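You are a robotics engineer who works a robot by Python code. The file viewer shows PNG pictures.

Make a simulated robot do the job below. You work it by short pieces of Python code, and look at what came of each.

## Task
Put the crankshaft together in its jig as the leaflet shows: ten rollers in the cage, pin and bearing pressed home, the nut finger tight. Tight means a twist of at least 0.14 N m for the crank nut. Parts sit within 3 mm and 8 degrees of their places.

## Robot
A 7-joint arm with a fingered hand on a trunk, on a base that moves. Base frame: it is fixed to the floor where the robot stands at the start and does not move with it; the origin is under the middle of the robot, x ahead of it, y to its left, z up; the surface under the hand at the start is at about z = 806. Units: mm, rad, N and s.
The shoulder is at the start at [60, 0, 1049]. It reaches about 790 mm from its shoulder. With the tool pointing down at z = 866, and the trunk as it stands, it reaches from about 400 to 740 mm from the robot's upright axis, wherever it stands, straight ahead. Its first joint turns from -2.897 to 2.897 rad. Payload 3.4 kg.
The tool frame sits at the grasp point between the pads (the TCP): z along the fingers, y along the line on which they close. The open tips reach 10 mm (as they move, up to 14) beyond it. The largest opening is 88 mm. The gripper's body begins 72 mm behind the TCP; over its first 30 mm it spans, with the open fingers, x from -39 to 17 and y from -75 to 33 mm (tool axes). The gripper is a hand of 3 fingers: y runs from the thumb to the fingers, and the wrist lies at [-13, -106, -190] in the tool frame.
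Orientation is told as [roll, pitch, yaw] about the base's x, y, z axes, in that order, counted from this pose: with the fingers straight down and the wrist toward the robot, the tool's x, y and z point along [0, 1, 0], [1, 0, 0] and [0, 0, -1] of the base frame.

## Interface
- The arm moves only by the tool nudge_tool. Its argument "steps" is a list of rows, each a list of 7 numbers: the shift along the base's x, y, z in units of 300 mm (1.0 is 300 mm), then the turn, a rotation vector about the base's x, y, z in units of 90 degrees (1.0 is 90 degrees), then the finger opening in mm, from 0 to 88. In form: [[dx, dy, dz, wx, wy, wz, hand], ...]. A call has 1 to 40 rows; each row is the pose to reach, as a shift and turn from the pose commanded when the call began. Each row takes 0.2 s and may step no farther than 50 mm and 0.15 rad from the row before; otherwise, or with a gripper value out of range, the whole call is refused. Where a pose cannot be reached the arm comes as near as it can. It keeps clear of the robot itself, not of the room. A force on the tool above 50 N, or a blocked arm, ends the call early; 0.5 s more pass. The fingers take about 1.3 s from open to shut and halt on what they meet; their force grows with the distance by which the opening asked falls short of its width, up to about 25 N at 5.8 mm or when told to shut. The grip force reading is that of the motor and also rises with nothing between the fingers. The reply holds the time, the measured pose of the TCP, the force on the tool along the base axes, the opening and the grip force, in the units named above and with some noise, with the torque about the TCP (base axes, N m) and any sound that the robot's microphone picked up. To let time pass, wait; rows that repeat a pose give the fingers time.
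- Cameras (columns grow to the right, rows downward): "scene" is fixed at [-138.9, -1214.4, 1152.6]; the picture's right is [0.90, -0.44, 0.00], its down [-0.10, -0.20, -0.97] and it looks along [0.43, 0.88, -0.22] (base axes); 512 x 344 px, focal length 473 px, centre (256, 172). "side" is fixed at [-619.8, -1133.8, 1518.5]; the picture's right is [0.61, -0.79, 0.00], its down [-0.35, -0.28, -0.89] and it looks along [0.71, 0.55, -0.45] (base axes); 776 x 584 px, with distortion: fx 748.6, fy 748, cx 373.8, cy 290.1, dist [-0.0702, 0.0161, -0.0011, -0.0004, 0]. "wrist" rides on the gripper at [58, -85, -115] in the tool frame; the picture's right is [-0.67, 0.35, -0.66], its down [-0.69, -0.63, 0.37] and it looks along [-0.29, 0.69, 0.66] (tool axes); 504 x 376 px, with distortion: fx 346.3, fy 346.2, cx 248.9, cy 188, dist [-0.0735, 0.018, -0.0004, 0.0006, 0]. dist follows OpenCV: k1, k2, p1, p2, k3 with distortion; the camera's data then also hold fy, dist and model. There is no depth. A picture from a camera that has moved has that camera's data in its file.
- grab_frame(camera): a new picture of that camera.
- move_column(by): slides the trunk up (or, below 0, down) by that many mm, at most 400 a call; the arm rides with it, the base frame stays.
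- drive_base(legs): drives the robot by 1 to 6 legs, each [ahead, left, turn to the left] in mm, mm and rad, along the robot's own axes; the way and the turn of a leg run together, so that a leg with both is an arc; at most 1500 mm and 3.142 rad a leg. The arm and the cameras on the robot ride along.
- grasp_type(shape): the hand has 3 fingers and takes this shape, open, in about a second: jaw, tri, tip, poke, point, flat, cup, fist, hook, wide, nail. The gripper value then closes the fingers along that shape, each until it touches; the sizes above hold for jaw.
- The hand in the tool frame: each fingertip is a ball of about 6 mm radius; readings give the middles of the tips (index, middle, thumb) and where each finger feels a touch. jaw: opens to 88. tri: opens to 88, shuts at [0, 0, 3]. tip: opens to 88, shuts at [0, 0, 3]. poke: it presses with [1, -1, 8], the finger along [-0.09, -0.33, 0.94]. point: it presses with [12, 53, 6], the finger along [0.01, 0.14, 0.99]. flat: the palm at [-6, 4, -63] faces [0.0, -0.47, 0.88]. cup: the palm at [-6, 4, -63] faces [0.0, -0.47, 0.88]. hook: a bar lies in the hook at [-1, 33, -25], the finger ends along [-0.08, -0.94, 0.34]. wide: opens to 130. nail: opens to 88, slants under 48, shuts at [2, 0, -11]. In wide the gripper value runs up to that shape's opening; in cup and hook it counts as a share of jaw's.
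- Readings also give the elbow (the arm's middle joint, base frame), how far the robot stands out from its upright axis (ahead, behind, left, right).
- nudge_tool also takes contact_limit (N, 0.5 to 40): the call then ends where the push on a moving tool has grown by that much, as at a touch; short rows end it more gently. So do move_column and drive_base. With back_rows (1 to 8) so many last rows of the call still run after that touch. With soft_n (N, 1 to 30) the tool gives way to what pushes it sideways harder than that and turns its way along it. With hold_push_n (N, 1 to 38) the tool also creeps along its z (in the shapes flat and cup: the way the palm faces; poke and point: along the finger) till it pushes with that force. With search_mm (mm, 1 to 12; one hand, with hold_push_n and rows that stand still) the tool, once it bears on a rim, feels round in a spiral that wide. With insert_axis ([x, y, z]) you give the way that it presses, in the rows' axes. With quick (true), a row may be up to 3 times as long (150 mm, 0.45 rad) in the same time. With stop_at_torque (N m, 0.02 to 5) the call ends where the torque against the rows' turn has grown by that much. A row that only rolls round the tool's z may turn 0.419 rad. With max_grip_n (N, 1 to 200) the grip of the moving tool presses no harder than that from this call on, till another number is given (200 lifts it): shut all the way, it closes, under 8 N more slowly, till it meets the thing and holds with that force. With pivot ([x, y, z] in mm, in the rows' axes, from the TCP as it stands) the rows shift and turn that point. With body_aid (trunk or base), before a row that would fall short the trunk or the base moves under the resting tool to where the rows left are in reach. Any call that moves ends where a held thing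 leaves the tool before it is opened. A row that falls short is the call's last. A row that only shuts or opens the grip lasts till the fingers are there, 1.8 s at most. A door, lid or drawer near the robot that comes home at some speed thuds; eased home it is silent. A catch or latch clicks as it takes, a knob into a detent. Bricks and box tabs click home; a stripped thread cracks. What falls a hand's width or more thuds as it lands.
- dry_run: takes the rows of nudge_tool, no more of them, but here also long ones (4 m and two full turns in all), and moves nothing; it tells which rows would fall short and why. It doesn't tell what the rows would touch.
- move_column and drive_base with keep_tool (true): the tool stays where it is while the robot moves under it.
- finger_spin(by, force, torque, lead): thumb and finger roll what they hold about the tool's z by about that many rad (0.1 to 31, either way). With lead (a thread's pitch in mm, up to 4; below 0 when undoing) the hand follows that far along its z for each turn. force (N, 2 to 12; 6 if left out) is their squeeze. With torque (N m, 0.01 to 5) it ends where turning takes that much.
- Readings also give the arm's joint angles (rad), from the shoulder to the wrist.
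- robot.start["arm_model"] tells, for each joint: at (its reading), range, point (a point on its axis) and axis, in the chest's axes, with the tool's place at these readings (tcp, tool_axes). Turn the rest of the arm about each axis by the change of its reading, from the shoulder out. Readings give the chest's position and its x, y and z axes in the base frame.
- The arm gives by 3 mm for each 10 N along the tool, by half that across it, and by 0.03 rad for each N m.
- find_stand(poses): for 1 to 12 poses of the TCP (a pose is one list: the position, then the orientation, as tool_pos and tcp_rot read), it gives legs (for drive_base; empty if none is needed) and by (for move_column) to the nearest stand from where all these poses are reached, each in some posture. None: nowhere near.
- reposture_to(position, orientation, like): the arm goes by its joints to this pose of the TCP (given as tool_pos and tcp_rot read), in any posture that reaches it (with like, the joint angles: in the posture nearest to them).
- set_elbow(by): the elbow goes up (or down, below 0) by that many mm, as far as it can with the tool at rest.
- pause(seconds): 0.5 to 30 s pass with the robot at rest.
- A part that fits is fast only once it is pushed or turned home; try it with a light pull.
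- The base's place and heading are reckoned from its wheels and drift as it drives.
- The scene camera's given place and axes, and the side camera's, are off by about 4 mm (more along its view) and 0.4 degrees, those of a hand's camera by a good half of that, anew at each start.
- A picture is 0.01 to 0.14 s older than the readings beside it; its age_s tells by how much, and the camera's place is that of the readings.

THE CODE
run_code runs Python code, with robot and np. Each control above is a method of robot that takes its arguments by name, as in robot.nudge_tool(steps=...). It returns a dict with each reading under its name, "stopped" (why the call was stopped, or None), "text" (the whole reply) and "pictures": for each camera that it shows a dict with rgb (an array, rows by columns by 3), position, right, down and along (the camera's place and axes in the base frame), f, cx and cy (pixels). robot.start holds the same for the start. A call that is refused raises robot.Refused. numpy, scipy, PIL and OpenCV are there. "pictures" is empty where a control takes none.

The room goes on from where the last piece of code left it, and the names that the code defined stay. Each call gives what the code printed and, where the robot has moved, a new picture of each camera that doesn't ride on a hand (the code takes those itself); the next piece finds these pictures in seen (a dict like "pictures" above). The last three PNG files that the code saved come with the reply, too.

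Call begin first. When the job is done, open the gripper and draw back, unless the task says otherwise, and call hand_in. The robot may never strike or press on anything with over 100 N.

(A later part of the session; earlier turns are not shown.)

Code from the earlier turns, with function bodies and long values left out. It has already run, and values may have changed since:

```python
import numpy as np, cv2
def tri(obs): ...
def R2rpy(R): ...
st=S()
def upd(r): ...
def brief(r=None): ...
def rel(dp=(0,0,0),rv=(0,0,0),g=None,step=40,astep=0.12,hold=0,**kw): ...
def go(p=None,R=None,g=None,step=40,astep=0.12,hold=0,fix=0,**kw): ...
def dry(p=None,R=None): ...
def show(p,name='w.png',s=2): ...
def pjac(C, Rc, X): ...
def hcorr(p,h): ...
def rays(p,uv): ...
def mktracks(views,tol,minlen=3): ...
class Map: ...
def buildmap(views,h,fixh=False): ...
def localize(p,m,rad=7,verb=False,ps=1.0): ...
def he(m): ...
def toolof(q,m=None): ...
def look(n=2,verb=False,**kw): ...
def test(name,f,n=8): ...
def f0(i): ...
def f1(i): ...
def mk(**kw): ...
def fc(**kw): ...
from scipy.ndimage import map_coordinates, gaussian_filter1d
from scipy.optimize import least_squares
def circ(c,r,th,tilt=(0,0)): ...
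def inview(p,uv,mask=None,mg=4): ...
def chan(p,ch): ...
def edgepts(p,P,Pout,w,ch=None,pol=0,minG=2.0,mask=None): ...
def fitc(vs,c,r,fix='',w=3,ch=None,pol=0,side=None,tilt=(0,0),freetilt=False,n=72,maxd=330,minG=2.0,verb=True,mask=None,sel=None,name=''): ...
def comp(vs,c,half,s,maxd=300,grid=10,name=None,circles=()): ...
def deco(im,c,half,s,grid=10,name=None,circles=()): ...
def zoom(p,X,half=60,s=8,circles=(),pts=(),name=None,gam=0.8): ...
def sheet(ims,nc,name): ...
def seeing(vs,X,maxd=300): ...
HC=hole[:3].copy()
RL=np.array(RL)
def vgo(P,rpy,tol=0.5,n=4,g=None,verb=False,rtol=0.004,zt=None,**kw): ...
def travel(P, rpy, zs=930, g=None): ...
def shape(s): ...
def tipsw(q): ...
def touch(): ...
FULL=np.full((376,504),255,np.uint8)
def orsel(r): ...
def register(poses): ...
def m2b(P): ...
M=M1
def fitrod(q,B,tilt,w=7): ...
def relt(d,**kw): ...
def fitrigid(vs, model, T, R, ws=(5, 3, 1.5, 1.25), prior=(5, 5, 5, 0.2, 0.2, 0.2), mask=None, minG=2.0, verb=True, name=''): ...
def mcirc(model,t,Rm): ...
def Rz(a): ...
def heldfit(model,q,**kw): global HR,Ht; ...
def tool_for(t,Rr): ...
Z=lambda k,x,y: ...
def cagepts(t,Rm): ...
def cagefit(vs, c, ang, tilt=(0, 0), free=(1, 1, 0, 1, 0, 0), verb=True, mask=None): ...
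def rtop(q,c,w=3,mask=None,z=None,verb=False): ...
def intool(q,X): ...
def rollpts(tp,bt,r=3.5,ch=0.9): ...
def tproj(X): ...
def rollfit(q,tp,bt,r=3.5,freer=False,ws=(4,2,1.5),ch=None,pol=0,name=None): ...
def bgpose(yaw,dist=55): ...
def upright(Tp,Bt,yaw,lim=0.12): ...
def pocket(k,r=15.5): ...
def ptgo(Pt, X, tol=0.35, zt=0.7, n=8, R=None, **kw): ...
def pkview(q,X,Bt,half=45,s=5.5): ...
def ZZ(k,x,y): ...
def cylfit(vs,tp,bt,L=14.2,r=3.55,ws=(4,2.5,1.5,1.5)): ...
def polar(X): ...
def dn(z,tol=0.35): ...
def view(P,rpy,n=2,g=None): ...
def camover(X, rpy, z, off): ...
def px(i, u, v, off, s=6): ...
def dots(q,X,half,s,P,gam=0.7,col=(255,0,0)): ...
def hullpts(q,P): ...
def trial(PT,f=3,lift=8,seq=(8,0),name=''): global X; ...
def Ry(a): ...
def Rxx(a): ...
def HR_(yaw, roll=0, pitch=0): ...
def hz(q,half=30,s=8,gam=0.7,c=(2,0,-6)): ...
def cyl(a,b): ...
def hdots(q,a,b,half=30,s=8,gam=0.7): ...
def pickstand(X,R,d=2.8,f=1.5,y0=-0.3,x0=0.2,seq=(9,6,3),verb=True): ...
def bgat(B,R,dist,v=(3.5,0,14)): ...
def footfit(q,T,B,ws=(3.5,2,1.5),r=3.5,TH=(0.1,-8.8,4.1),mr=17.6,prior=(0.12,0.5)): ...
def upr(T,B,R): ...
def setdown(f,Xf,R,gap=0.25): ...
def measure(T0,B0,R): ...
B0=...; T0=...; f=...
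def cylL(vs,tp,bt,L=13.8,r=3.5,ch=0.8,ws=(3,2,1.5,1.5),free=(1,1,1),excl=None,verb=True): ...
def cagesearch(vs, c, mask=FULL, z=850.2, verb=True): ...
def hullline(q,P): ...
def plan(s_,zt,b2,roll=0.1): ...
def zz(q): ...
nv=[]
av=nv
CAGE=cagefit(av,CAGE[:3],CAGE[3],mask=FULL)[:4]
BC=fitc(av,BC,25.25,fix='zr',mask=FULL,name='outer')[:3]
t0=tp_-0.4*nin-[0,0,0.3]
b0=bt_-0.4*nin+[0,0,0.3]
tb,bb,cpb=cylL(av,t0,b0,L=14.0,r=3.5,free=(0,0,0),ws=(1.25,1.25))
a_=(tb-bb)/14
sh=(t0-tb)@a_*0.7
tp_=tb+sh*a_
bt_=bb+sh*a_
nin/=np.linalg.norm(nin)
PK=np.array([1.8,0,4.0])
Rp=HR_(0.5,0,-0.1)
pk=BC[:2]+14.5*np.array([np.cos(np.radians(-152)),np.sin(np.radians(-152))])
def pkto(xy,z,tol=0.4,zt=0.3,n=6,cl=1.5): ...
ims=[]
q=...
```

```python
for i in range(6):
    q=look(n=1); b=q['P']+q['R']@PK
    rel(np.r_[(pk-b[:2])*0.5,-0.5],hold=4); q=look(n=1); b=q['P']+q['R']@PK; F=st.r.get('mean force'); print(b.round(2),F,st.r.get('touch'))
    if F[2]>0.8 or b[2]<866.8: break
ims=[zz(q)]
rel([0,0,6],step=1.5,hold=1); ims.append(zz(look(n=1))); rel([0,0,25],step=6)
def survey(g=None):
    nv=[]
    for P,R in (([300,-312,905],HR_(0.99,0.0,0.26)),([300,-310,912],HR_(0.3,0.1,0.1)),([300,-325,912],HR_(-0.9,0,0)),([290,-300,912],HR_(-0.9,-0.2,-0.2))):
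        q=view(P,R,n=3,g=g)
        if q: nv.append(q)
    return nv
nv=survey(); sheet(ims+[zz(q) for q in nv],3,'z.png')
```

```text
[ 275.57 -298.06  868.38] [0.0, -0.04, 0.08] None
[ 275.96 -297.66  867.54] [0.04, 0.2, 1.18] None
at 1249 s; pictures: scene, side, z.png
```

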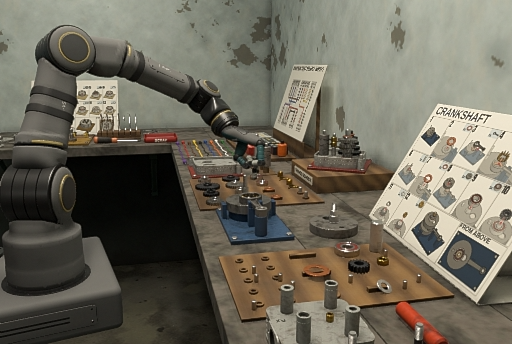

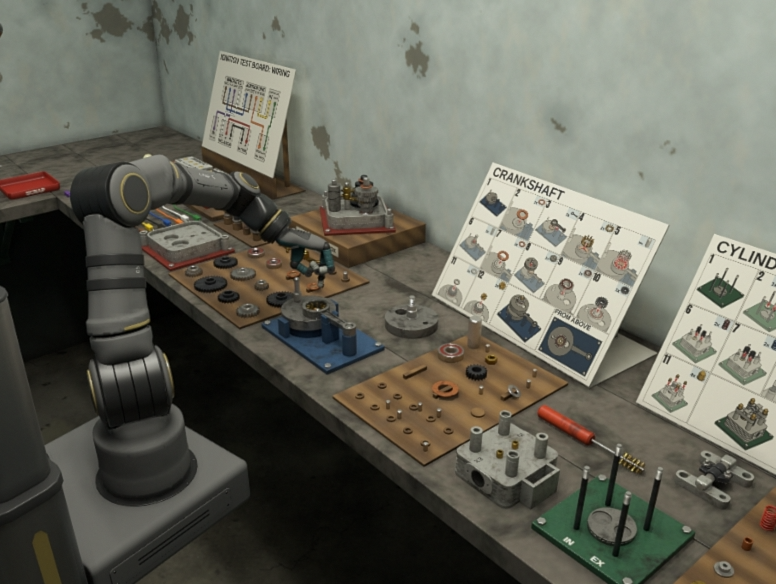

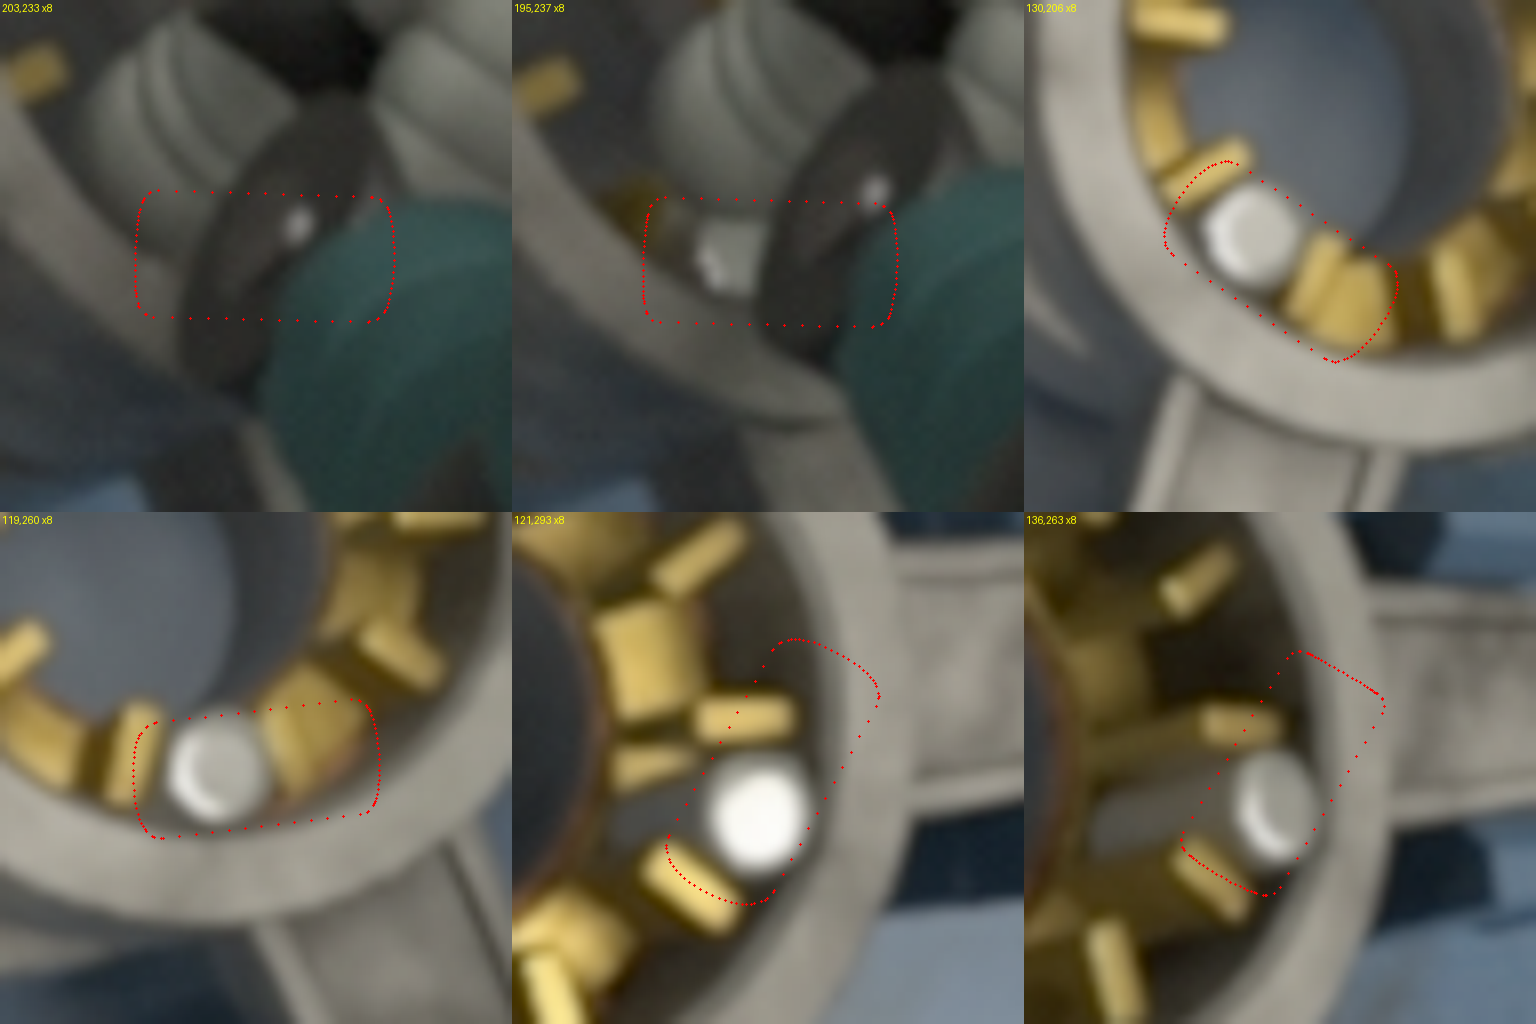

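```python
CAGE=cagefit(nv,CAGE[:3],CAGE[3],mask=FULL)[:4]; BC=fitc(nv,BC,25.25,fix='zr',mask=FULL,name='outer')[:3]
A,e=tri([(nv[0],130+(1252-1024)/8,206+237/8),(nv[1],119+220/8,260+(768-512)/8),(nv[2],121+(760-512)/8,293+(817-512)/8),(nv[3],136+(1277-1024)/8,263+(808-512)/8)]); print(A,e)
c=fitc(nv,A,3.0,w=2,ch=[0,0,1],pol=-1,n=32,mask=FULL,name='roller'); d=c[:2]-CAGE[:2]; print('r',np.linalg.norm(d),np.degrees(np.arctan2(d[1],d[0])),np.degrees(CAGE[3]-3*np.pi/5))
inn=fitc(nv,BC,20.,fix='z',mask=FULL,name='inner',pol=1,side='near')
for q in nv: q['mask']=FULL
comp(nv[:3],np.array([289.66,-290.12,862.1]),30,14,grid=5,name='z.png',circles=[(HC,12.3)])
for yaw in (-2.9,-2.5,-2.1,-1.7,1.0,1.4,1.8,2.2):
    R=HR_(yaw,-0.25); print(yaw,dry([290,-290,880],R)[:130].replace('\n',' '))
```

```text
cage c [ 289.06 -290.35  850.2 ] pocket angle -17.3 tilt [0. 0.] score 48.1
outer c [ 288.8  -290.45  865.7 ] r 25.25  views 4 n 270 med 0.27
[ 278.733 -303.582  865.385] [array([-0.4, -0.5]), array([-0.4,  0.2]), array([ 0.2, -0.9]), array([ 0.1, -0.2])]
roller c [ 278.78 -303.36  865.  ] r 2.66  views 4 n 128 med 0.22
r 16.583136332991177 -128.29636954777934 -125.33920833225473
inner c [ 288.7  -290.45  865.7 ] r 20.38  views 4 n 131 med 0.26
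-2.9 would fall short: row 12, 13, 14, 15, 16, 17 (row 12: joint 6 at its end (1 is at the shoulder); short by 2.0 mm and 0.122 rad; th
-2.5 would fall short: row 12, 13, 14 (row 12: joint 6 at its end (1 is at the shoulder); short by 2.0 mm and 0.07 rad; the last pose i
-2.1 every row is in reach fingertips at the last pose, as now bent (base frame): [[290.0, -292.0, 876.0], [293.0, -290.0, 919.0], [303
-1.7 every row is in reach fingertips at the last pose, as now bent (base frame): [[290.0, -291.0, 876.0], [292.0, -289.0, 919.0], [303
1.0 every row is in reach fingertips at the last pose, as now bent (base frame): [[288.0, -291.0, 876.0], [286.0, -293.0, 919.0], [276
1.4 every row is in reach fingertips at the last pose, as now bent (base frame): [[288.0, -291.0, 876.0], [287.0, -294.0, 919.0], [275
1.8 every row is in reach fingertips at the last pose, as now bent (base frame): [[288.0, -292.0, 876.0], [288.0, -295.0, 919.0], [277
2.2 every row is in reach fingertips at the last pose, as now bent (base frame): [[288.0, -292.0, 876.0], [289.0, -295.0, 919.0], [280
at 1249 s; pictures: scene, side, z.png
```

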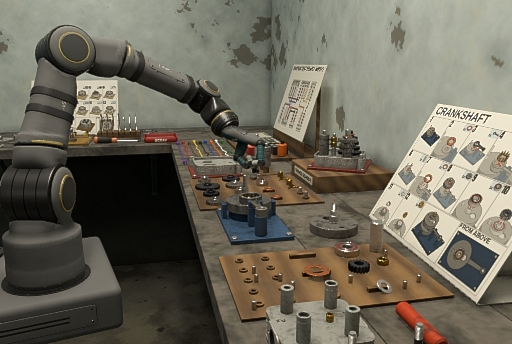

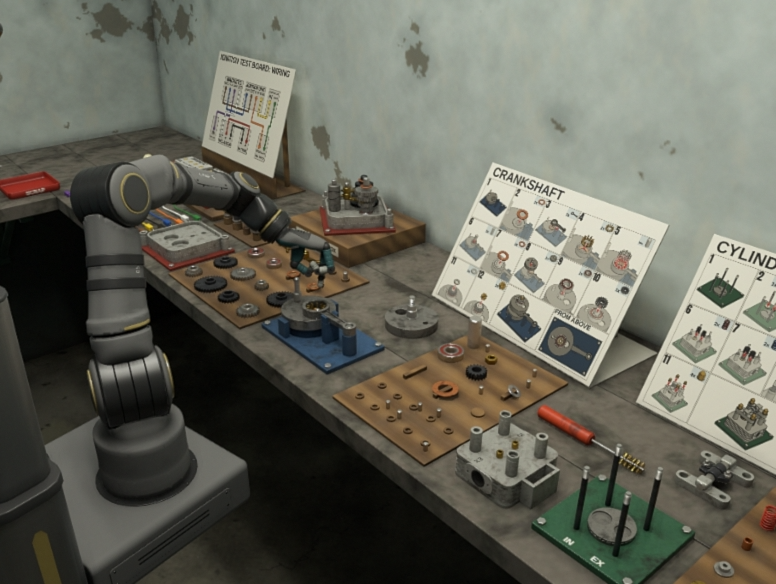

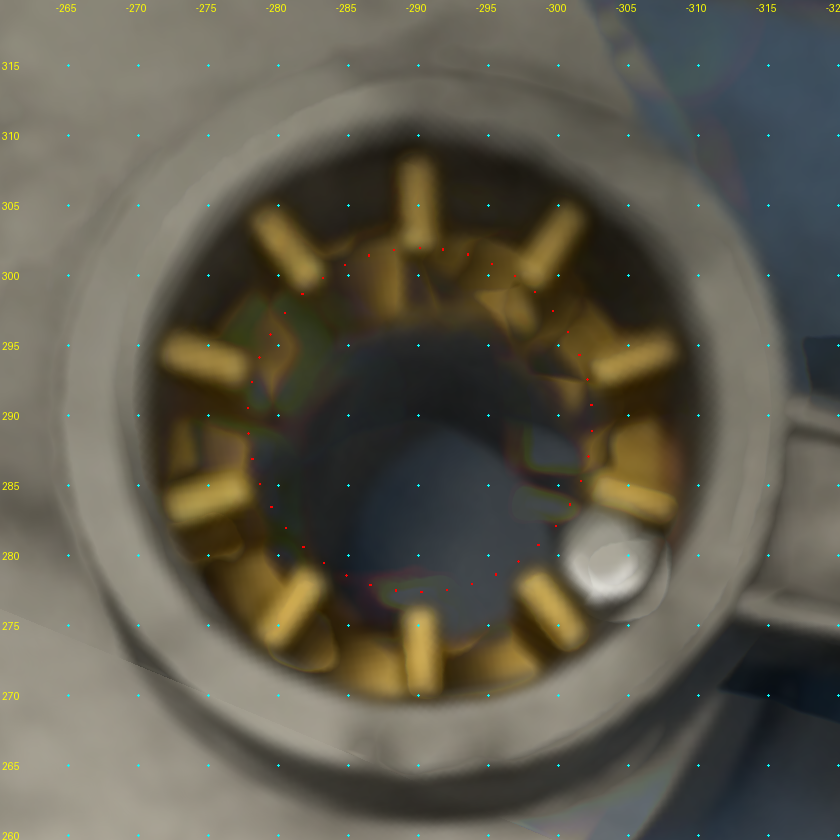

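```python
code='''
def pickroller(X,yaw=-0.5,pitch=-0.06,roll=-0.3,d=2.5,f=1.5,zs=900,g0=15):
    X=np.array(X,float); X[2]=818.4; R=HR_(yaw,roll,pitch); PN=np.array([0.3,0.0,4.1])
    travel(X+[0,0,30]-R@PN,R,zs=zs,g=g0); vgo(X+[0,0,28]-R@PN,R,tol=1.5,n=2)
    for z in (22,10):
        q,e,s=ptgo(PN,X+[0,0,z-d],tol=0.8,n=3); q=look(n=2); c=rtop(q,X,w=6,z=818.4); c=rtop(q,c,w=3,z=818.4); print('  top',c.round(2),st.fit,q['n'])
        if st.fit[0]>=20 and st.fit[1]<0.6: X=c
        elif z==10: zoom(q,X,50,8,circles=[(c,3)],name='z.png'); raise RuntimeError('top not found')
    q,e,s=ptgo(PN,X+[0,0,3-d],tol=0.6,n=2,contact_limit=2); assert not s
    q,e,s=ptgo(PN,X-[0,0,d],tol=0.35,zt=0.3,n=30)
    q=look(n=2); c=rtop(q,X,w=3,z=818.4); T0=intool(q,c+[0,0,0.1]); B0=intool(q,c-[0,0,13.75]); print('  err',e.round(2),'moved',(c-X).round(2),'top in tool',T0.round(2),'foot',B0.round(2),st.fit)
    ims=[hz(q,24,10,0.6,(3,0,8))]
    if np.linalg.norm(c-X)>0.7: sheet(ims,1,'z.png'); raise RuntimeError('top moved')
    for g in (9,6,3): rel(g=g,hold=2,max_grip_n=f)
    upd(robot.pause(seconds=0.6)); print('  grip',st.r['finger_gap'],st.r['grip_force'],st.r.get('touch')); ims.append(hz(look(n=2),24,10,0.6,(3,0,8)))
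    if st.r['grip_force']<0.6 or st.r['finger_gap']<3.6: sheet(ims,2,'z.png'); raise RuntimeError('no grip')
    rel([0,0,6],step=2); rel([0,0,14],step=7)
    return T0,B0,ims
def measure2(T0,B0,pitch=-0.06,zs=880):
    R=HR_(-0.5,-0.3,pitch); P=bgat([322,-525,804],R,100); travel(P,R,zs=zs); upd(robot.pause(seconds=1)); q=look(n=4); f=footfit(q,T0,B0); f=dict(f,q=q)
    print('  in hand',f['T'].round(2),f['B'].round(2),'shift',(f['B']-B0).round(2),f['n'],round(f['med'],2),round(f['con'],2),'gap',st.r['finger_gap'],st.r['grip_force']); return f
def pocketxy(ang,r=15.9):
    k=np.round((np.radians(ang)-CAGE[3])/(np.pi/5)); a=CAGE[3]+k*np.pi/5; u=np.array([np.cos(a),np.sin(a)])
    # radius kept within the bore
    p=CAGE[:2]+r*u; over=np.linalg.norm(p-BC[:2])-r
    return p-u*max(-0.4,over)*0.6,a
def footto(B,xy,z,tol,zt,n,cl=1.5,gain=0.6):
    X=np.r_[xy,z]; q=look(n=1); s=None
    for i in range(n):
        e=X-(q['P']+q['R']@B)
        if np.linalg.norm(e[:2])<tol and abs(e[2])<zt: break
        r=rel(e*(1. if np.linalg.norm(e)>1.5 else gain),hold=1,contact_limit=cl); q=look(n=1); s=r['stopped']
        if s and 'left' in s: break
    print('  foot',(q['P']+q['R']@B-np.r_[xy,0]).round(2),'n',q['n'],s[:40] if s else '',st.r.get('touch')); return q
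def inview_(q,f,xy,half=30,s=8):
    t=q['P']+q['R']@f['T']; b=q['P']+q['R']@f['B']
    return dots(q,np.r_[xy,864],half,s,np.vstack([hullline(q,cyl(t,b)),cagepts(CAGE[:3],Rz(CAGE[3]))]),gam=0.6)
def overpocket(f,ang,yaw,pitch=-0.06):
    xy,a=pocketxy(ang); R=upr(f['T'],f['B'],HR_(yaw,-0.3,pitch)); print('  pocket',np.degrees(a).round(1),xy.round(2),'rpy',R2rpy(R).round(3))
    travel(np.r_[xy,885]-R@f['B'],R,zs=915); q=vgo(np.r_[xy,880]-R@f['B'],R,tol=0.8,rtol=0.01,n=3); return xy,R,look(n=2)
'''
open('h13.py','w').write(code); exec(code)
go([300,-340,930],HR_(-0.5,-0.3,-0.06),hold=0); shape('tip'); rel(g=15,hold=2)
T0,B0,ims=pickroller(RL[6],zs=930); f=measure2(T0,B0)
sheet([i.crop((0,0,480,440)) for i in ims]+[f['im']],3,'z.png')
```

```text
at [ 306.36 -638.42  849.8 ] rpy [-0.299 -0.059 -0.499] err [0.95 0.78 0.6 ] n 60 sd [0.07 0.11 0.16]
  top [ 307.   -638.61  818.4 ] (32, np.float64(0.2923277477857421)) 56
  top [ 307.   -638.74  818.4 ] (32, np.float64(0.4216278787858698)) 56
  err [-0.04  0.12 -0.  ] moved [ 0.1  -0.17  0.  ] top in tool [-0.34  0.28  1.7 ] foot [ 3.74 -0.53 14.91] (32, np.float64(0.35577987209722806))
  grip 4.3 0.0 [[0.9, 3.5, 2.9], None, [-0.1, -3.5, 2.9]]
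Traceback (most recent call last):
  File "code145", line 44, in <module>
    T0,B0,ims=pickroller(RL[6],zs=930); f=measure2(T0,B0)
              ~~~~~~~~~~^^^^^^^^^^^^^^
RuntimeError: no grip
at 1273 s; pictures: scene, side, z.png
```

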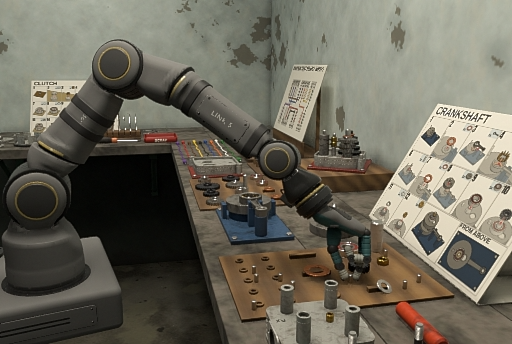

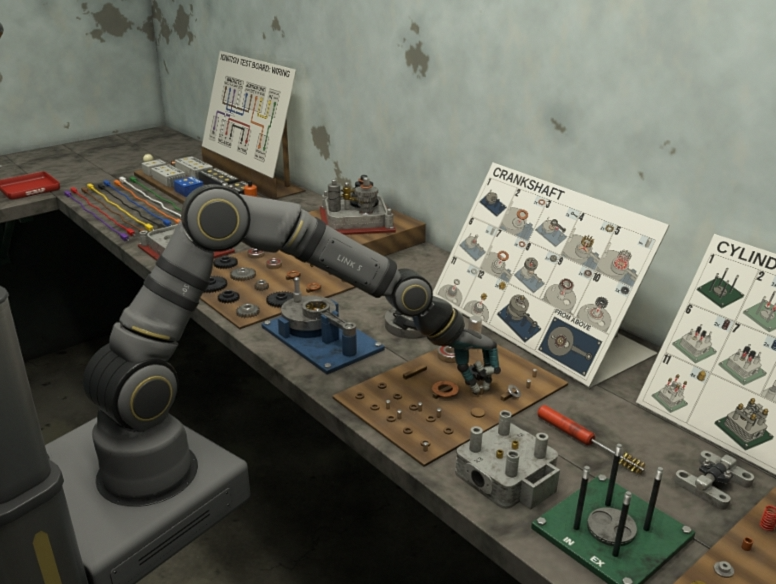

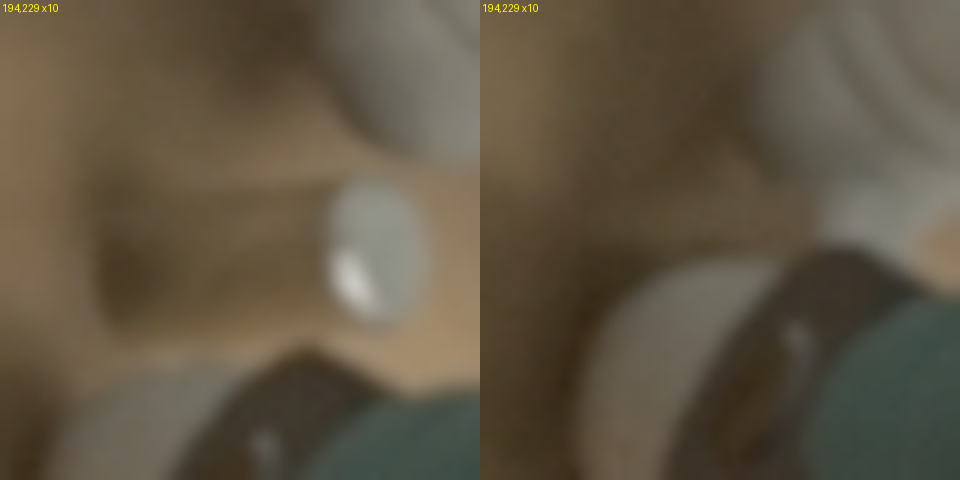

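```python
T0=np.array([-0.34,0.28,1.7]); B0=np.array([3.74,-0.53,14.91])
rel(g=0,hold=2,max_grip_n=1.5); upd(robot.pause(seconds=0.6)); print(st.r['finger_gap'],st.r['grip_force'],st.r.get('touch'),st.r['fingertips']); ims=[hz(look(n=2),24,10,0.6,(3,0,8))]
assert st.r['finger_gap']>3
rel([0,0,6],step=2); rel([0,0,14],step=7); f=measure2(T0,B0)
sheet([i.crop((0,0,480,440)) for i in ims]+[f['im']],3,'z.png')
```

```text
4.9 1.3 [[1.5, 2.2, 2.9], None, [0.8, -3.2, 3.3]] [[1.6, 5.9, 4.2], [-7.8, -3.2, -42.3], [0.3, -10.3, 2.0]]
  in hand [-0.36 -0.15  1.69] [ 3.94 -1.84 14.78] shift [ 0.2  -1.31 -0.13] 48 0.04 0.83 gap 4.9 2.2
at 1281 s; pictures: scene, side, z.png
```

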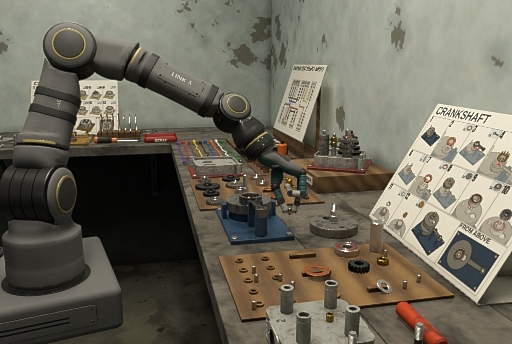

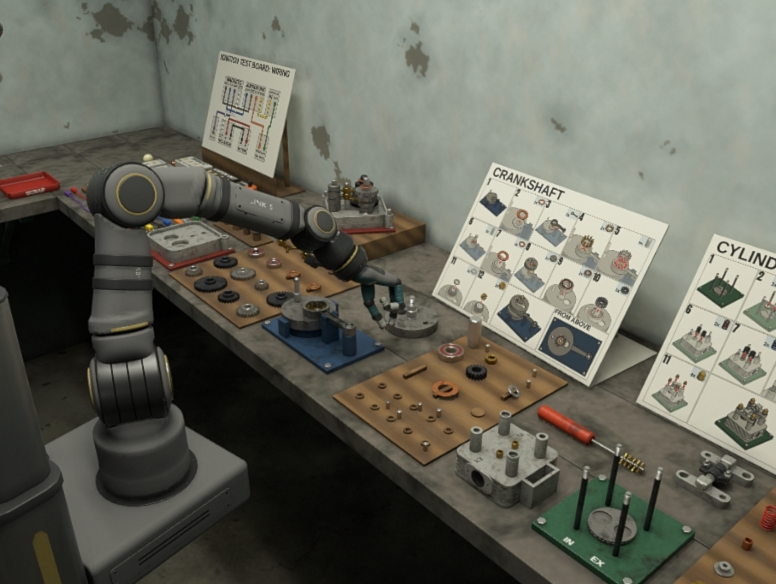

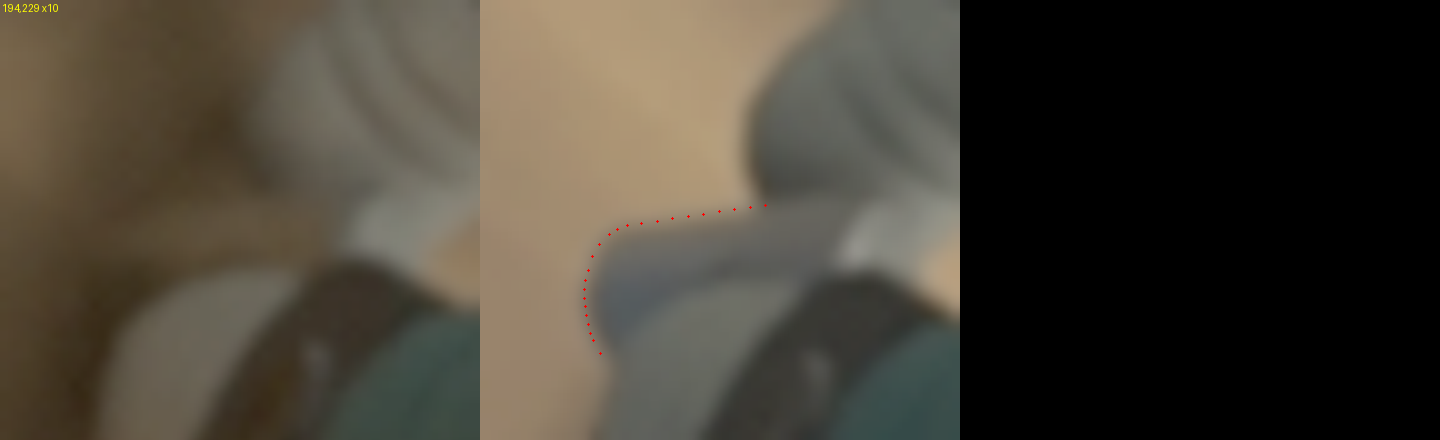

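```python
code='''
def idxfit(q,c=(0.6,8.0,4.1),R=5.6):
    I=(q['rgb']/255.)**2.2; t,Rc=he(M); c=np.array(c,float); an=np.radians(np.arange(150,232,4.)); n=np.c_[np.cos(an),np.sin(an)]
    def sil(c):
        v=c-t; d=np.linalg.norm(v); v/=d; e1=Rc[:,0]-v*(Rc[:,0]@v); e1/=np.linalg.norm(e1); e2=np.cross(v,e1); return tproj(c+R*(n[:,:1]*e1+n[:,1:]*e2))
    for w in (4,2,1.5):
        P=sil(c); tt=np.arange(-w-1,w+1.01,0.25); Q=P[:,None]+tt[None,:,None]*n[:,None]; Sv=map_coordinates(I[...,0],[Q[...,1],Q[...,0]],order=3); g=gaussian_filter1d(Sv,2.4,axis=1,order=1,mode='nearest'); k=np.argmax(g[:,4:-4],1)+4; a=np.arange(len(k)); g0,g1,g2=g[a,k-1],g[a,k],g[a,k+1]
        E=P+(tt[k]+0.125*(g0-g2)/np.minimum(g0-2*g1+g2,-1e-9))[:,None]*n
        o=least_squares(lambda x:np.r_[((sil(np.r_[x,c[2]])-E)*n).sum(1),(x[0]-0.6)*0.5],c[:2],loss='cauchy',f_scale=0.3); c[:2]=o.x
    return c,np.median(np.abs(o.fun))
def fullfit(q,T0,B0):
    c,m=idxfit(q); a=(B0-T0)/np.linalg.norm(B0-T0); s=(4.1-T0[2])/a[2]; Pn=T0+s*a; T1=T0+[0.5*(c[0]-0.2-Pn[0]),c[1]-8.1-Pn[1],0]
    f=footfit(q,T1,B0+(T1-T0)*[1,1,0]*0.5,TH=(0.1,c[1]-16.9,4.1),prior=(0.1,0.8)); f['idx']=c; f['q']=q
    print('  idx',c.round(2),round(m,2),'T',f['T'].round(2),'B',f['B'].round(2),'shift',(f['B']-B0).round(2),f['n'],round(f['med'],2),round(f['con'],2)); return f
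'''
open('h14.py','w').write(code); exec(code)
f=fullfit(f['q'],T0,B0)
xy,R,q=overpocket(f,-17,-0.3); ims=[inview_(q,f,xy)]
x=cagefit([q],CAGE[:3],CAGE[3]); print(x[:2]-CAGE[:2])
for z,tol in ((872,0.6),(867,0.4)):
    q=footto(f['B'],xy,z,tol,0.5,8); ims.append(inview_(look(n=2),f,xy))
sheet(ims,3,'z.png'); show(q)
```

```text
idx [1.99 5.94 4.1 ] 0.09 T [ 0.42 -1.19  1.66] B [ 3.62 -1.35 15.03] shift [-0.12 -0.82  0.12] 48 0.04 0.85
  pocket -17.3 [ 304.11 -295.05] rpy [-0.235 -0.012 -0.302]
at [ 305.43 -295.45  894.66] rpy [-0.235 -0.007 -0.3  ] err [-0.21  0.02  0.82] n 196 sd [0.03 0.05 0.1 ]
cage c [ 289.13 -290.08  850.2 ] pocket angle -16.5 tilt [0. 0.] score 30.9
[0.07  0.266]
  foot [ -0.06  -0.55 871.91] n 172  [[1.9, 2.3, 3.1], None, [1.2, -4.3, 3.4]]
  foot [ -0.2    0.33 867.29] n 173  [[1.3, 1.7, 2.4], None, [0.8, -3.9, 3.6]]
at 1292 s; pictures: scene, side, z.png, w.png
```

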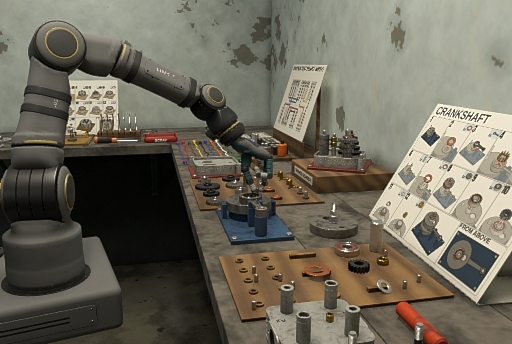

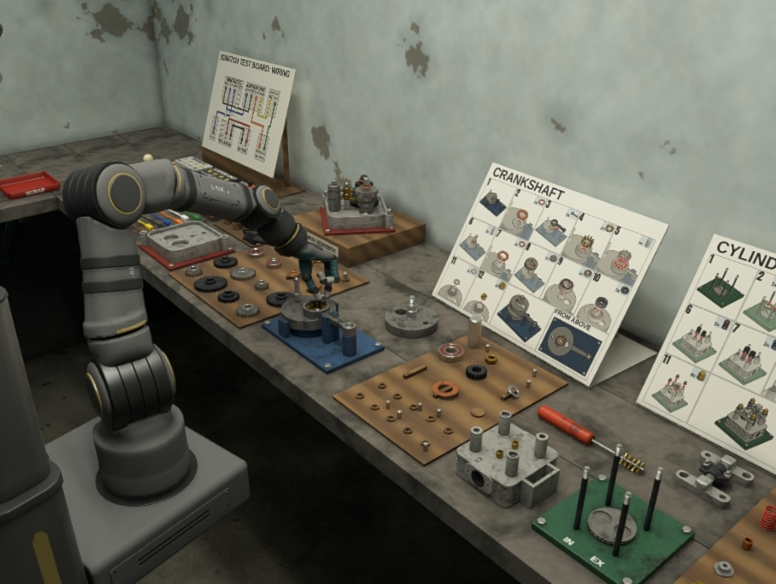

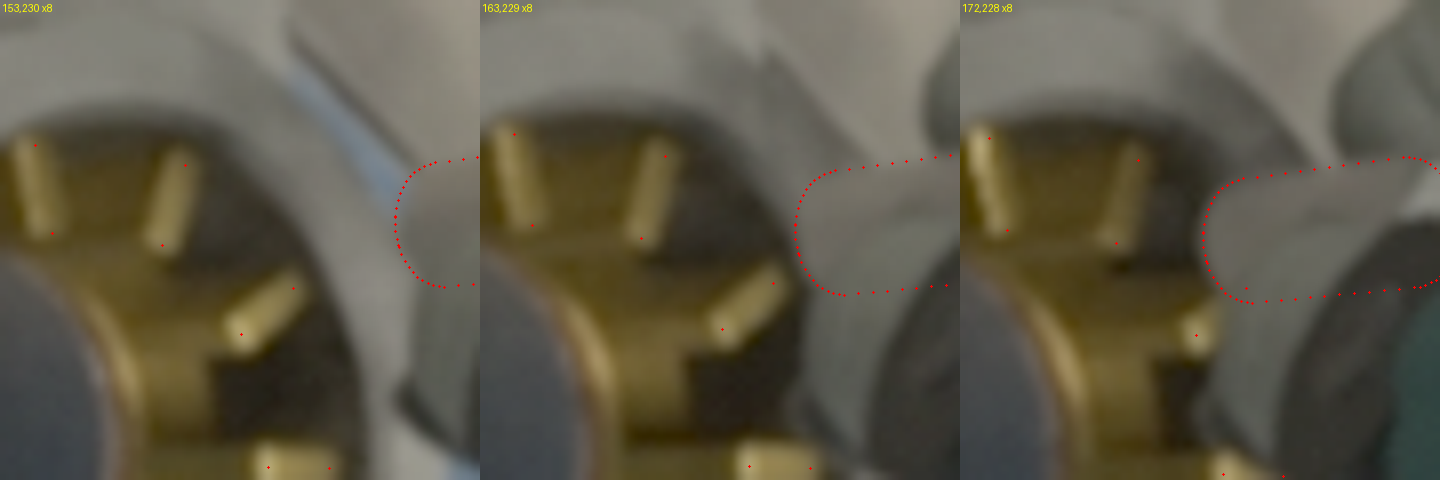

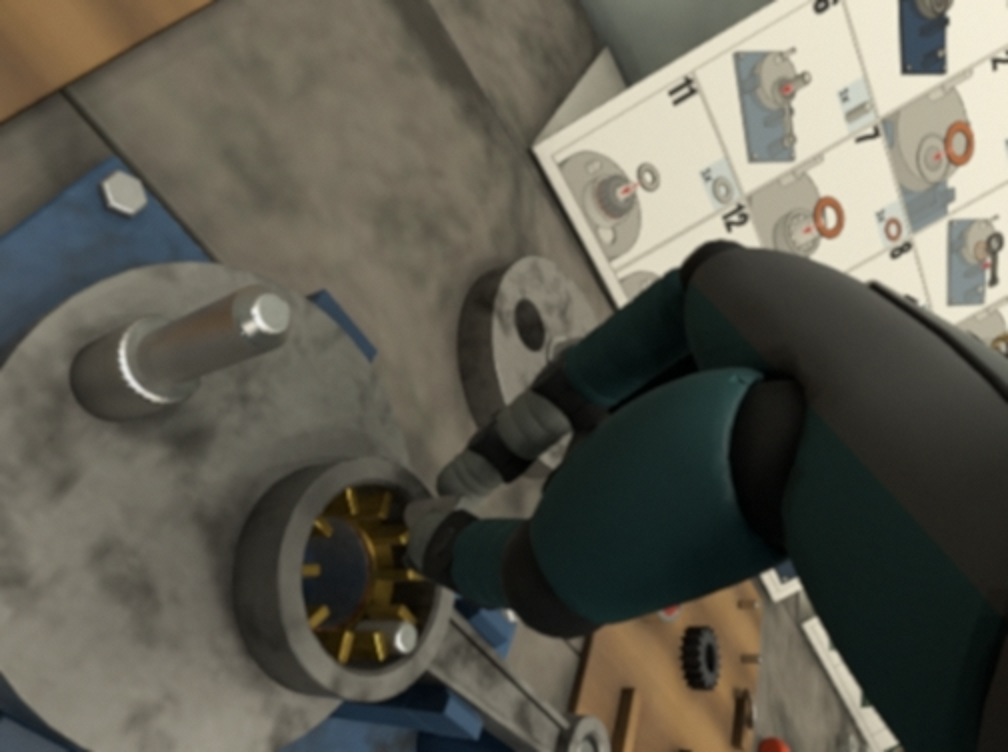

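```python
xy=xy+[0.05,0.25]; ims=[]
def descend(f,xy,ims,steps=((864.5,0.6,0.6,3),(863.0,0.3,0.5,14),(861.4,0.7,0.5,2),(860.0,0.8,0.4,3))):
    for z,tol,zt,n in steps:
        q=footto(f['B'],xy,z,tol,zt,n); q=look(n=2); g=footfit(q,f['T'],f['B'],TH=(0.1,f['idx'][1]-16.9,4.1),prior=(0.1,0.8)); print('     refit',(g['B']-f['B']).round(2),g['n'],round(g['med'],2)); ims.append(inview_(q,f,xy))
    return q
q=descend(f,xy,ims); upd(robot.pause(seconds=0.5)); brief()
sheet(ims,4,'z.png')
```

```text
foot [ -0.17  -0.8  863.68] n 173  [[0.4, 2.3, 3.2], None, [0.3, -4.8, 3.1]]
     refit [-0.35 -0.37  0.08] 47 0.06
  foot [  0.05   0.02 862.78] n 165  [[0.7, 2.5, 2.9], None, [0.3, -4.2, 2.7]]
     refit [-0.47 -0.41  0.1 ] 45 0.05
  foot [  0.84   0.29 861.2 ] n 160 stopped in row 2: the force on the tool  [[4.6, 7.5, 10.1], None, None]
     refit [ 2.05 -0.58 -0.49] 47 0.32
  foot [  0.69  -0.12 860.9 ] n 161 stopped in row 2: the force on the tool  [[4.2, 7.3, 8.5], None, None]
     refit [ 0.57 -1.85 -0.16] 41 0.15
t 1307.4 pos [304.8, -296.0, 876.5] rot [-0.234, -0.008, -0.3] F [1.11, 0.36, 1.22] T [0.01, 0.07, -0.02] gap 4.5 gf 1.6 stop: None
    touch: [[4.2, 7.7, 10.5], -, -]
at 1307 s; pictures: scene, side, z.png
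```

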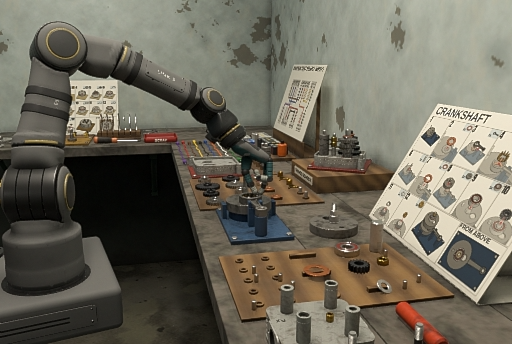

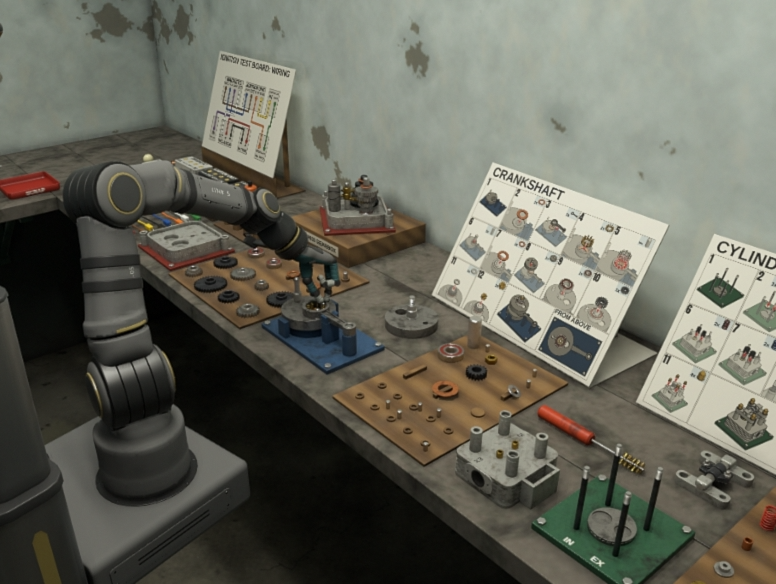

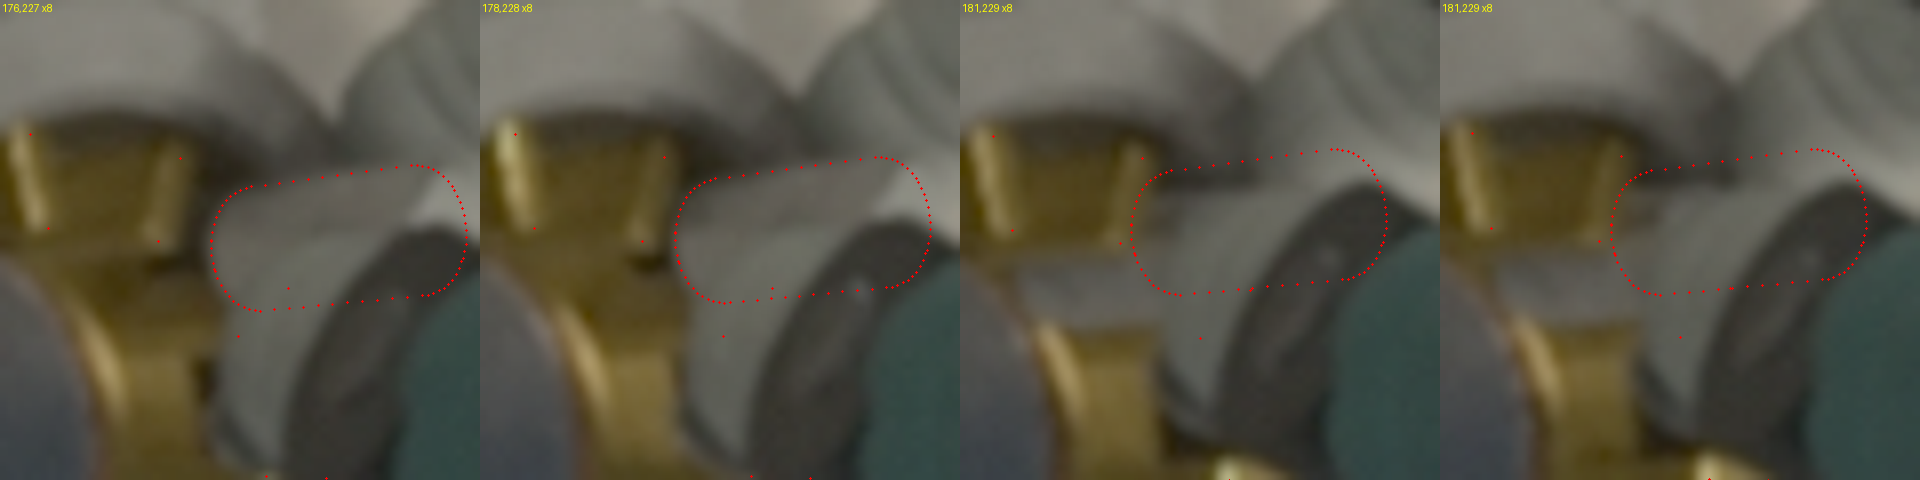

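```python
rel([0,0,5],step=1.5,hold=0); rel([0,0,10],step=4,g=14,hold=0); rel([0,0,15],g=30,hold=0)
def survey2(g=30,refit=True):
    global CAGE,BC
    nv=[]
    for P,R in (([300,-325,912],HR_(-0.9,0,0)),([320,-325,912],HR_(-0.2,0,0.1)),([305,-310,912],HR_(0.4,0.1,0.1))):
        q=view(P,R,n=3,g=g)
        if q: q['mask']=FULL; nv.append(q)
    if refit:
        BC=fitc(nv,BC,25.25,fix='zr',w=4,mask=FULL,name='outer')[:3]; CAGE=cagesearch(nv,BC)
    return nv
nv=survey2(); sheet([dots(q,np.r_[BC[:2],862],52,6,np.array(cagepts(CAGE[:3],Rz(CAGE[3])))) for q in nv],3,'z.png')
```

```text
outer c [ 289.16 -290.47  865.7 ] r 25.25  views 3 n 199 med 0.31
cage c [ 288.78 -290.19  850.2 ] pocket angle -18.3 tilt [0. 0.] score 46.9
at 1320 s; pictures: scene, side, z.png
```

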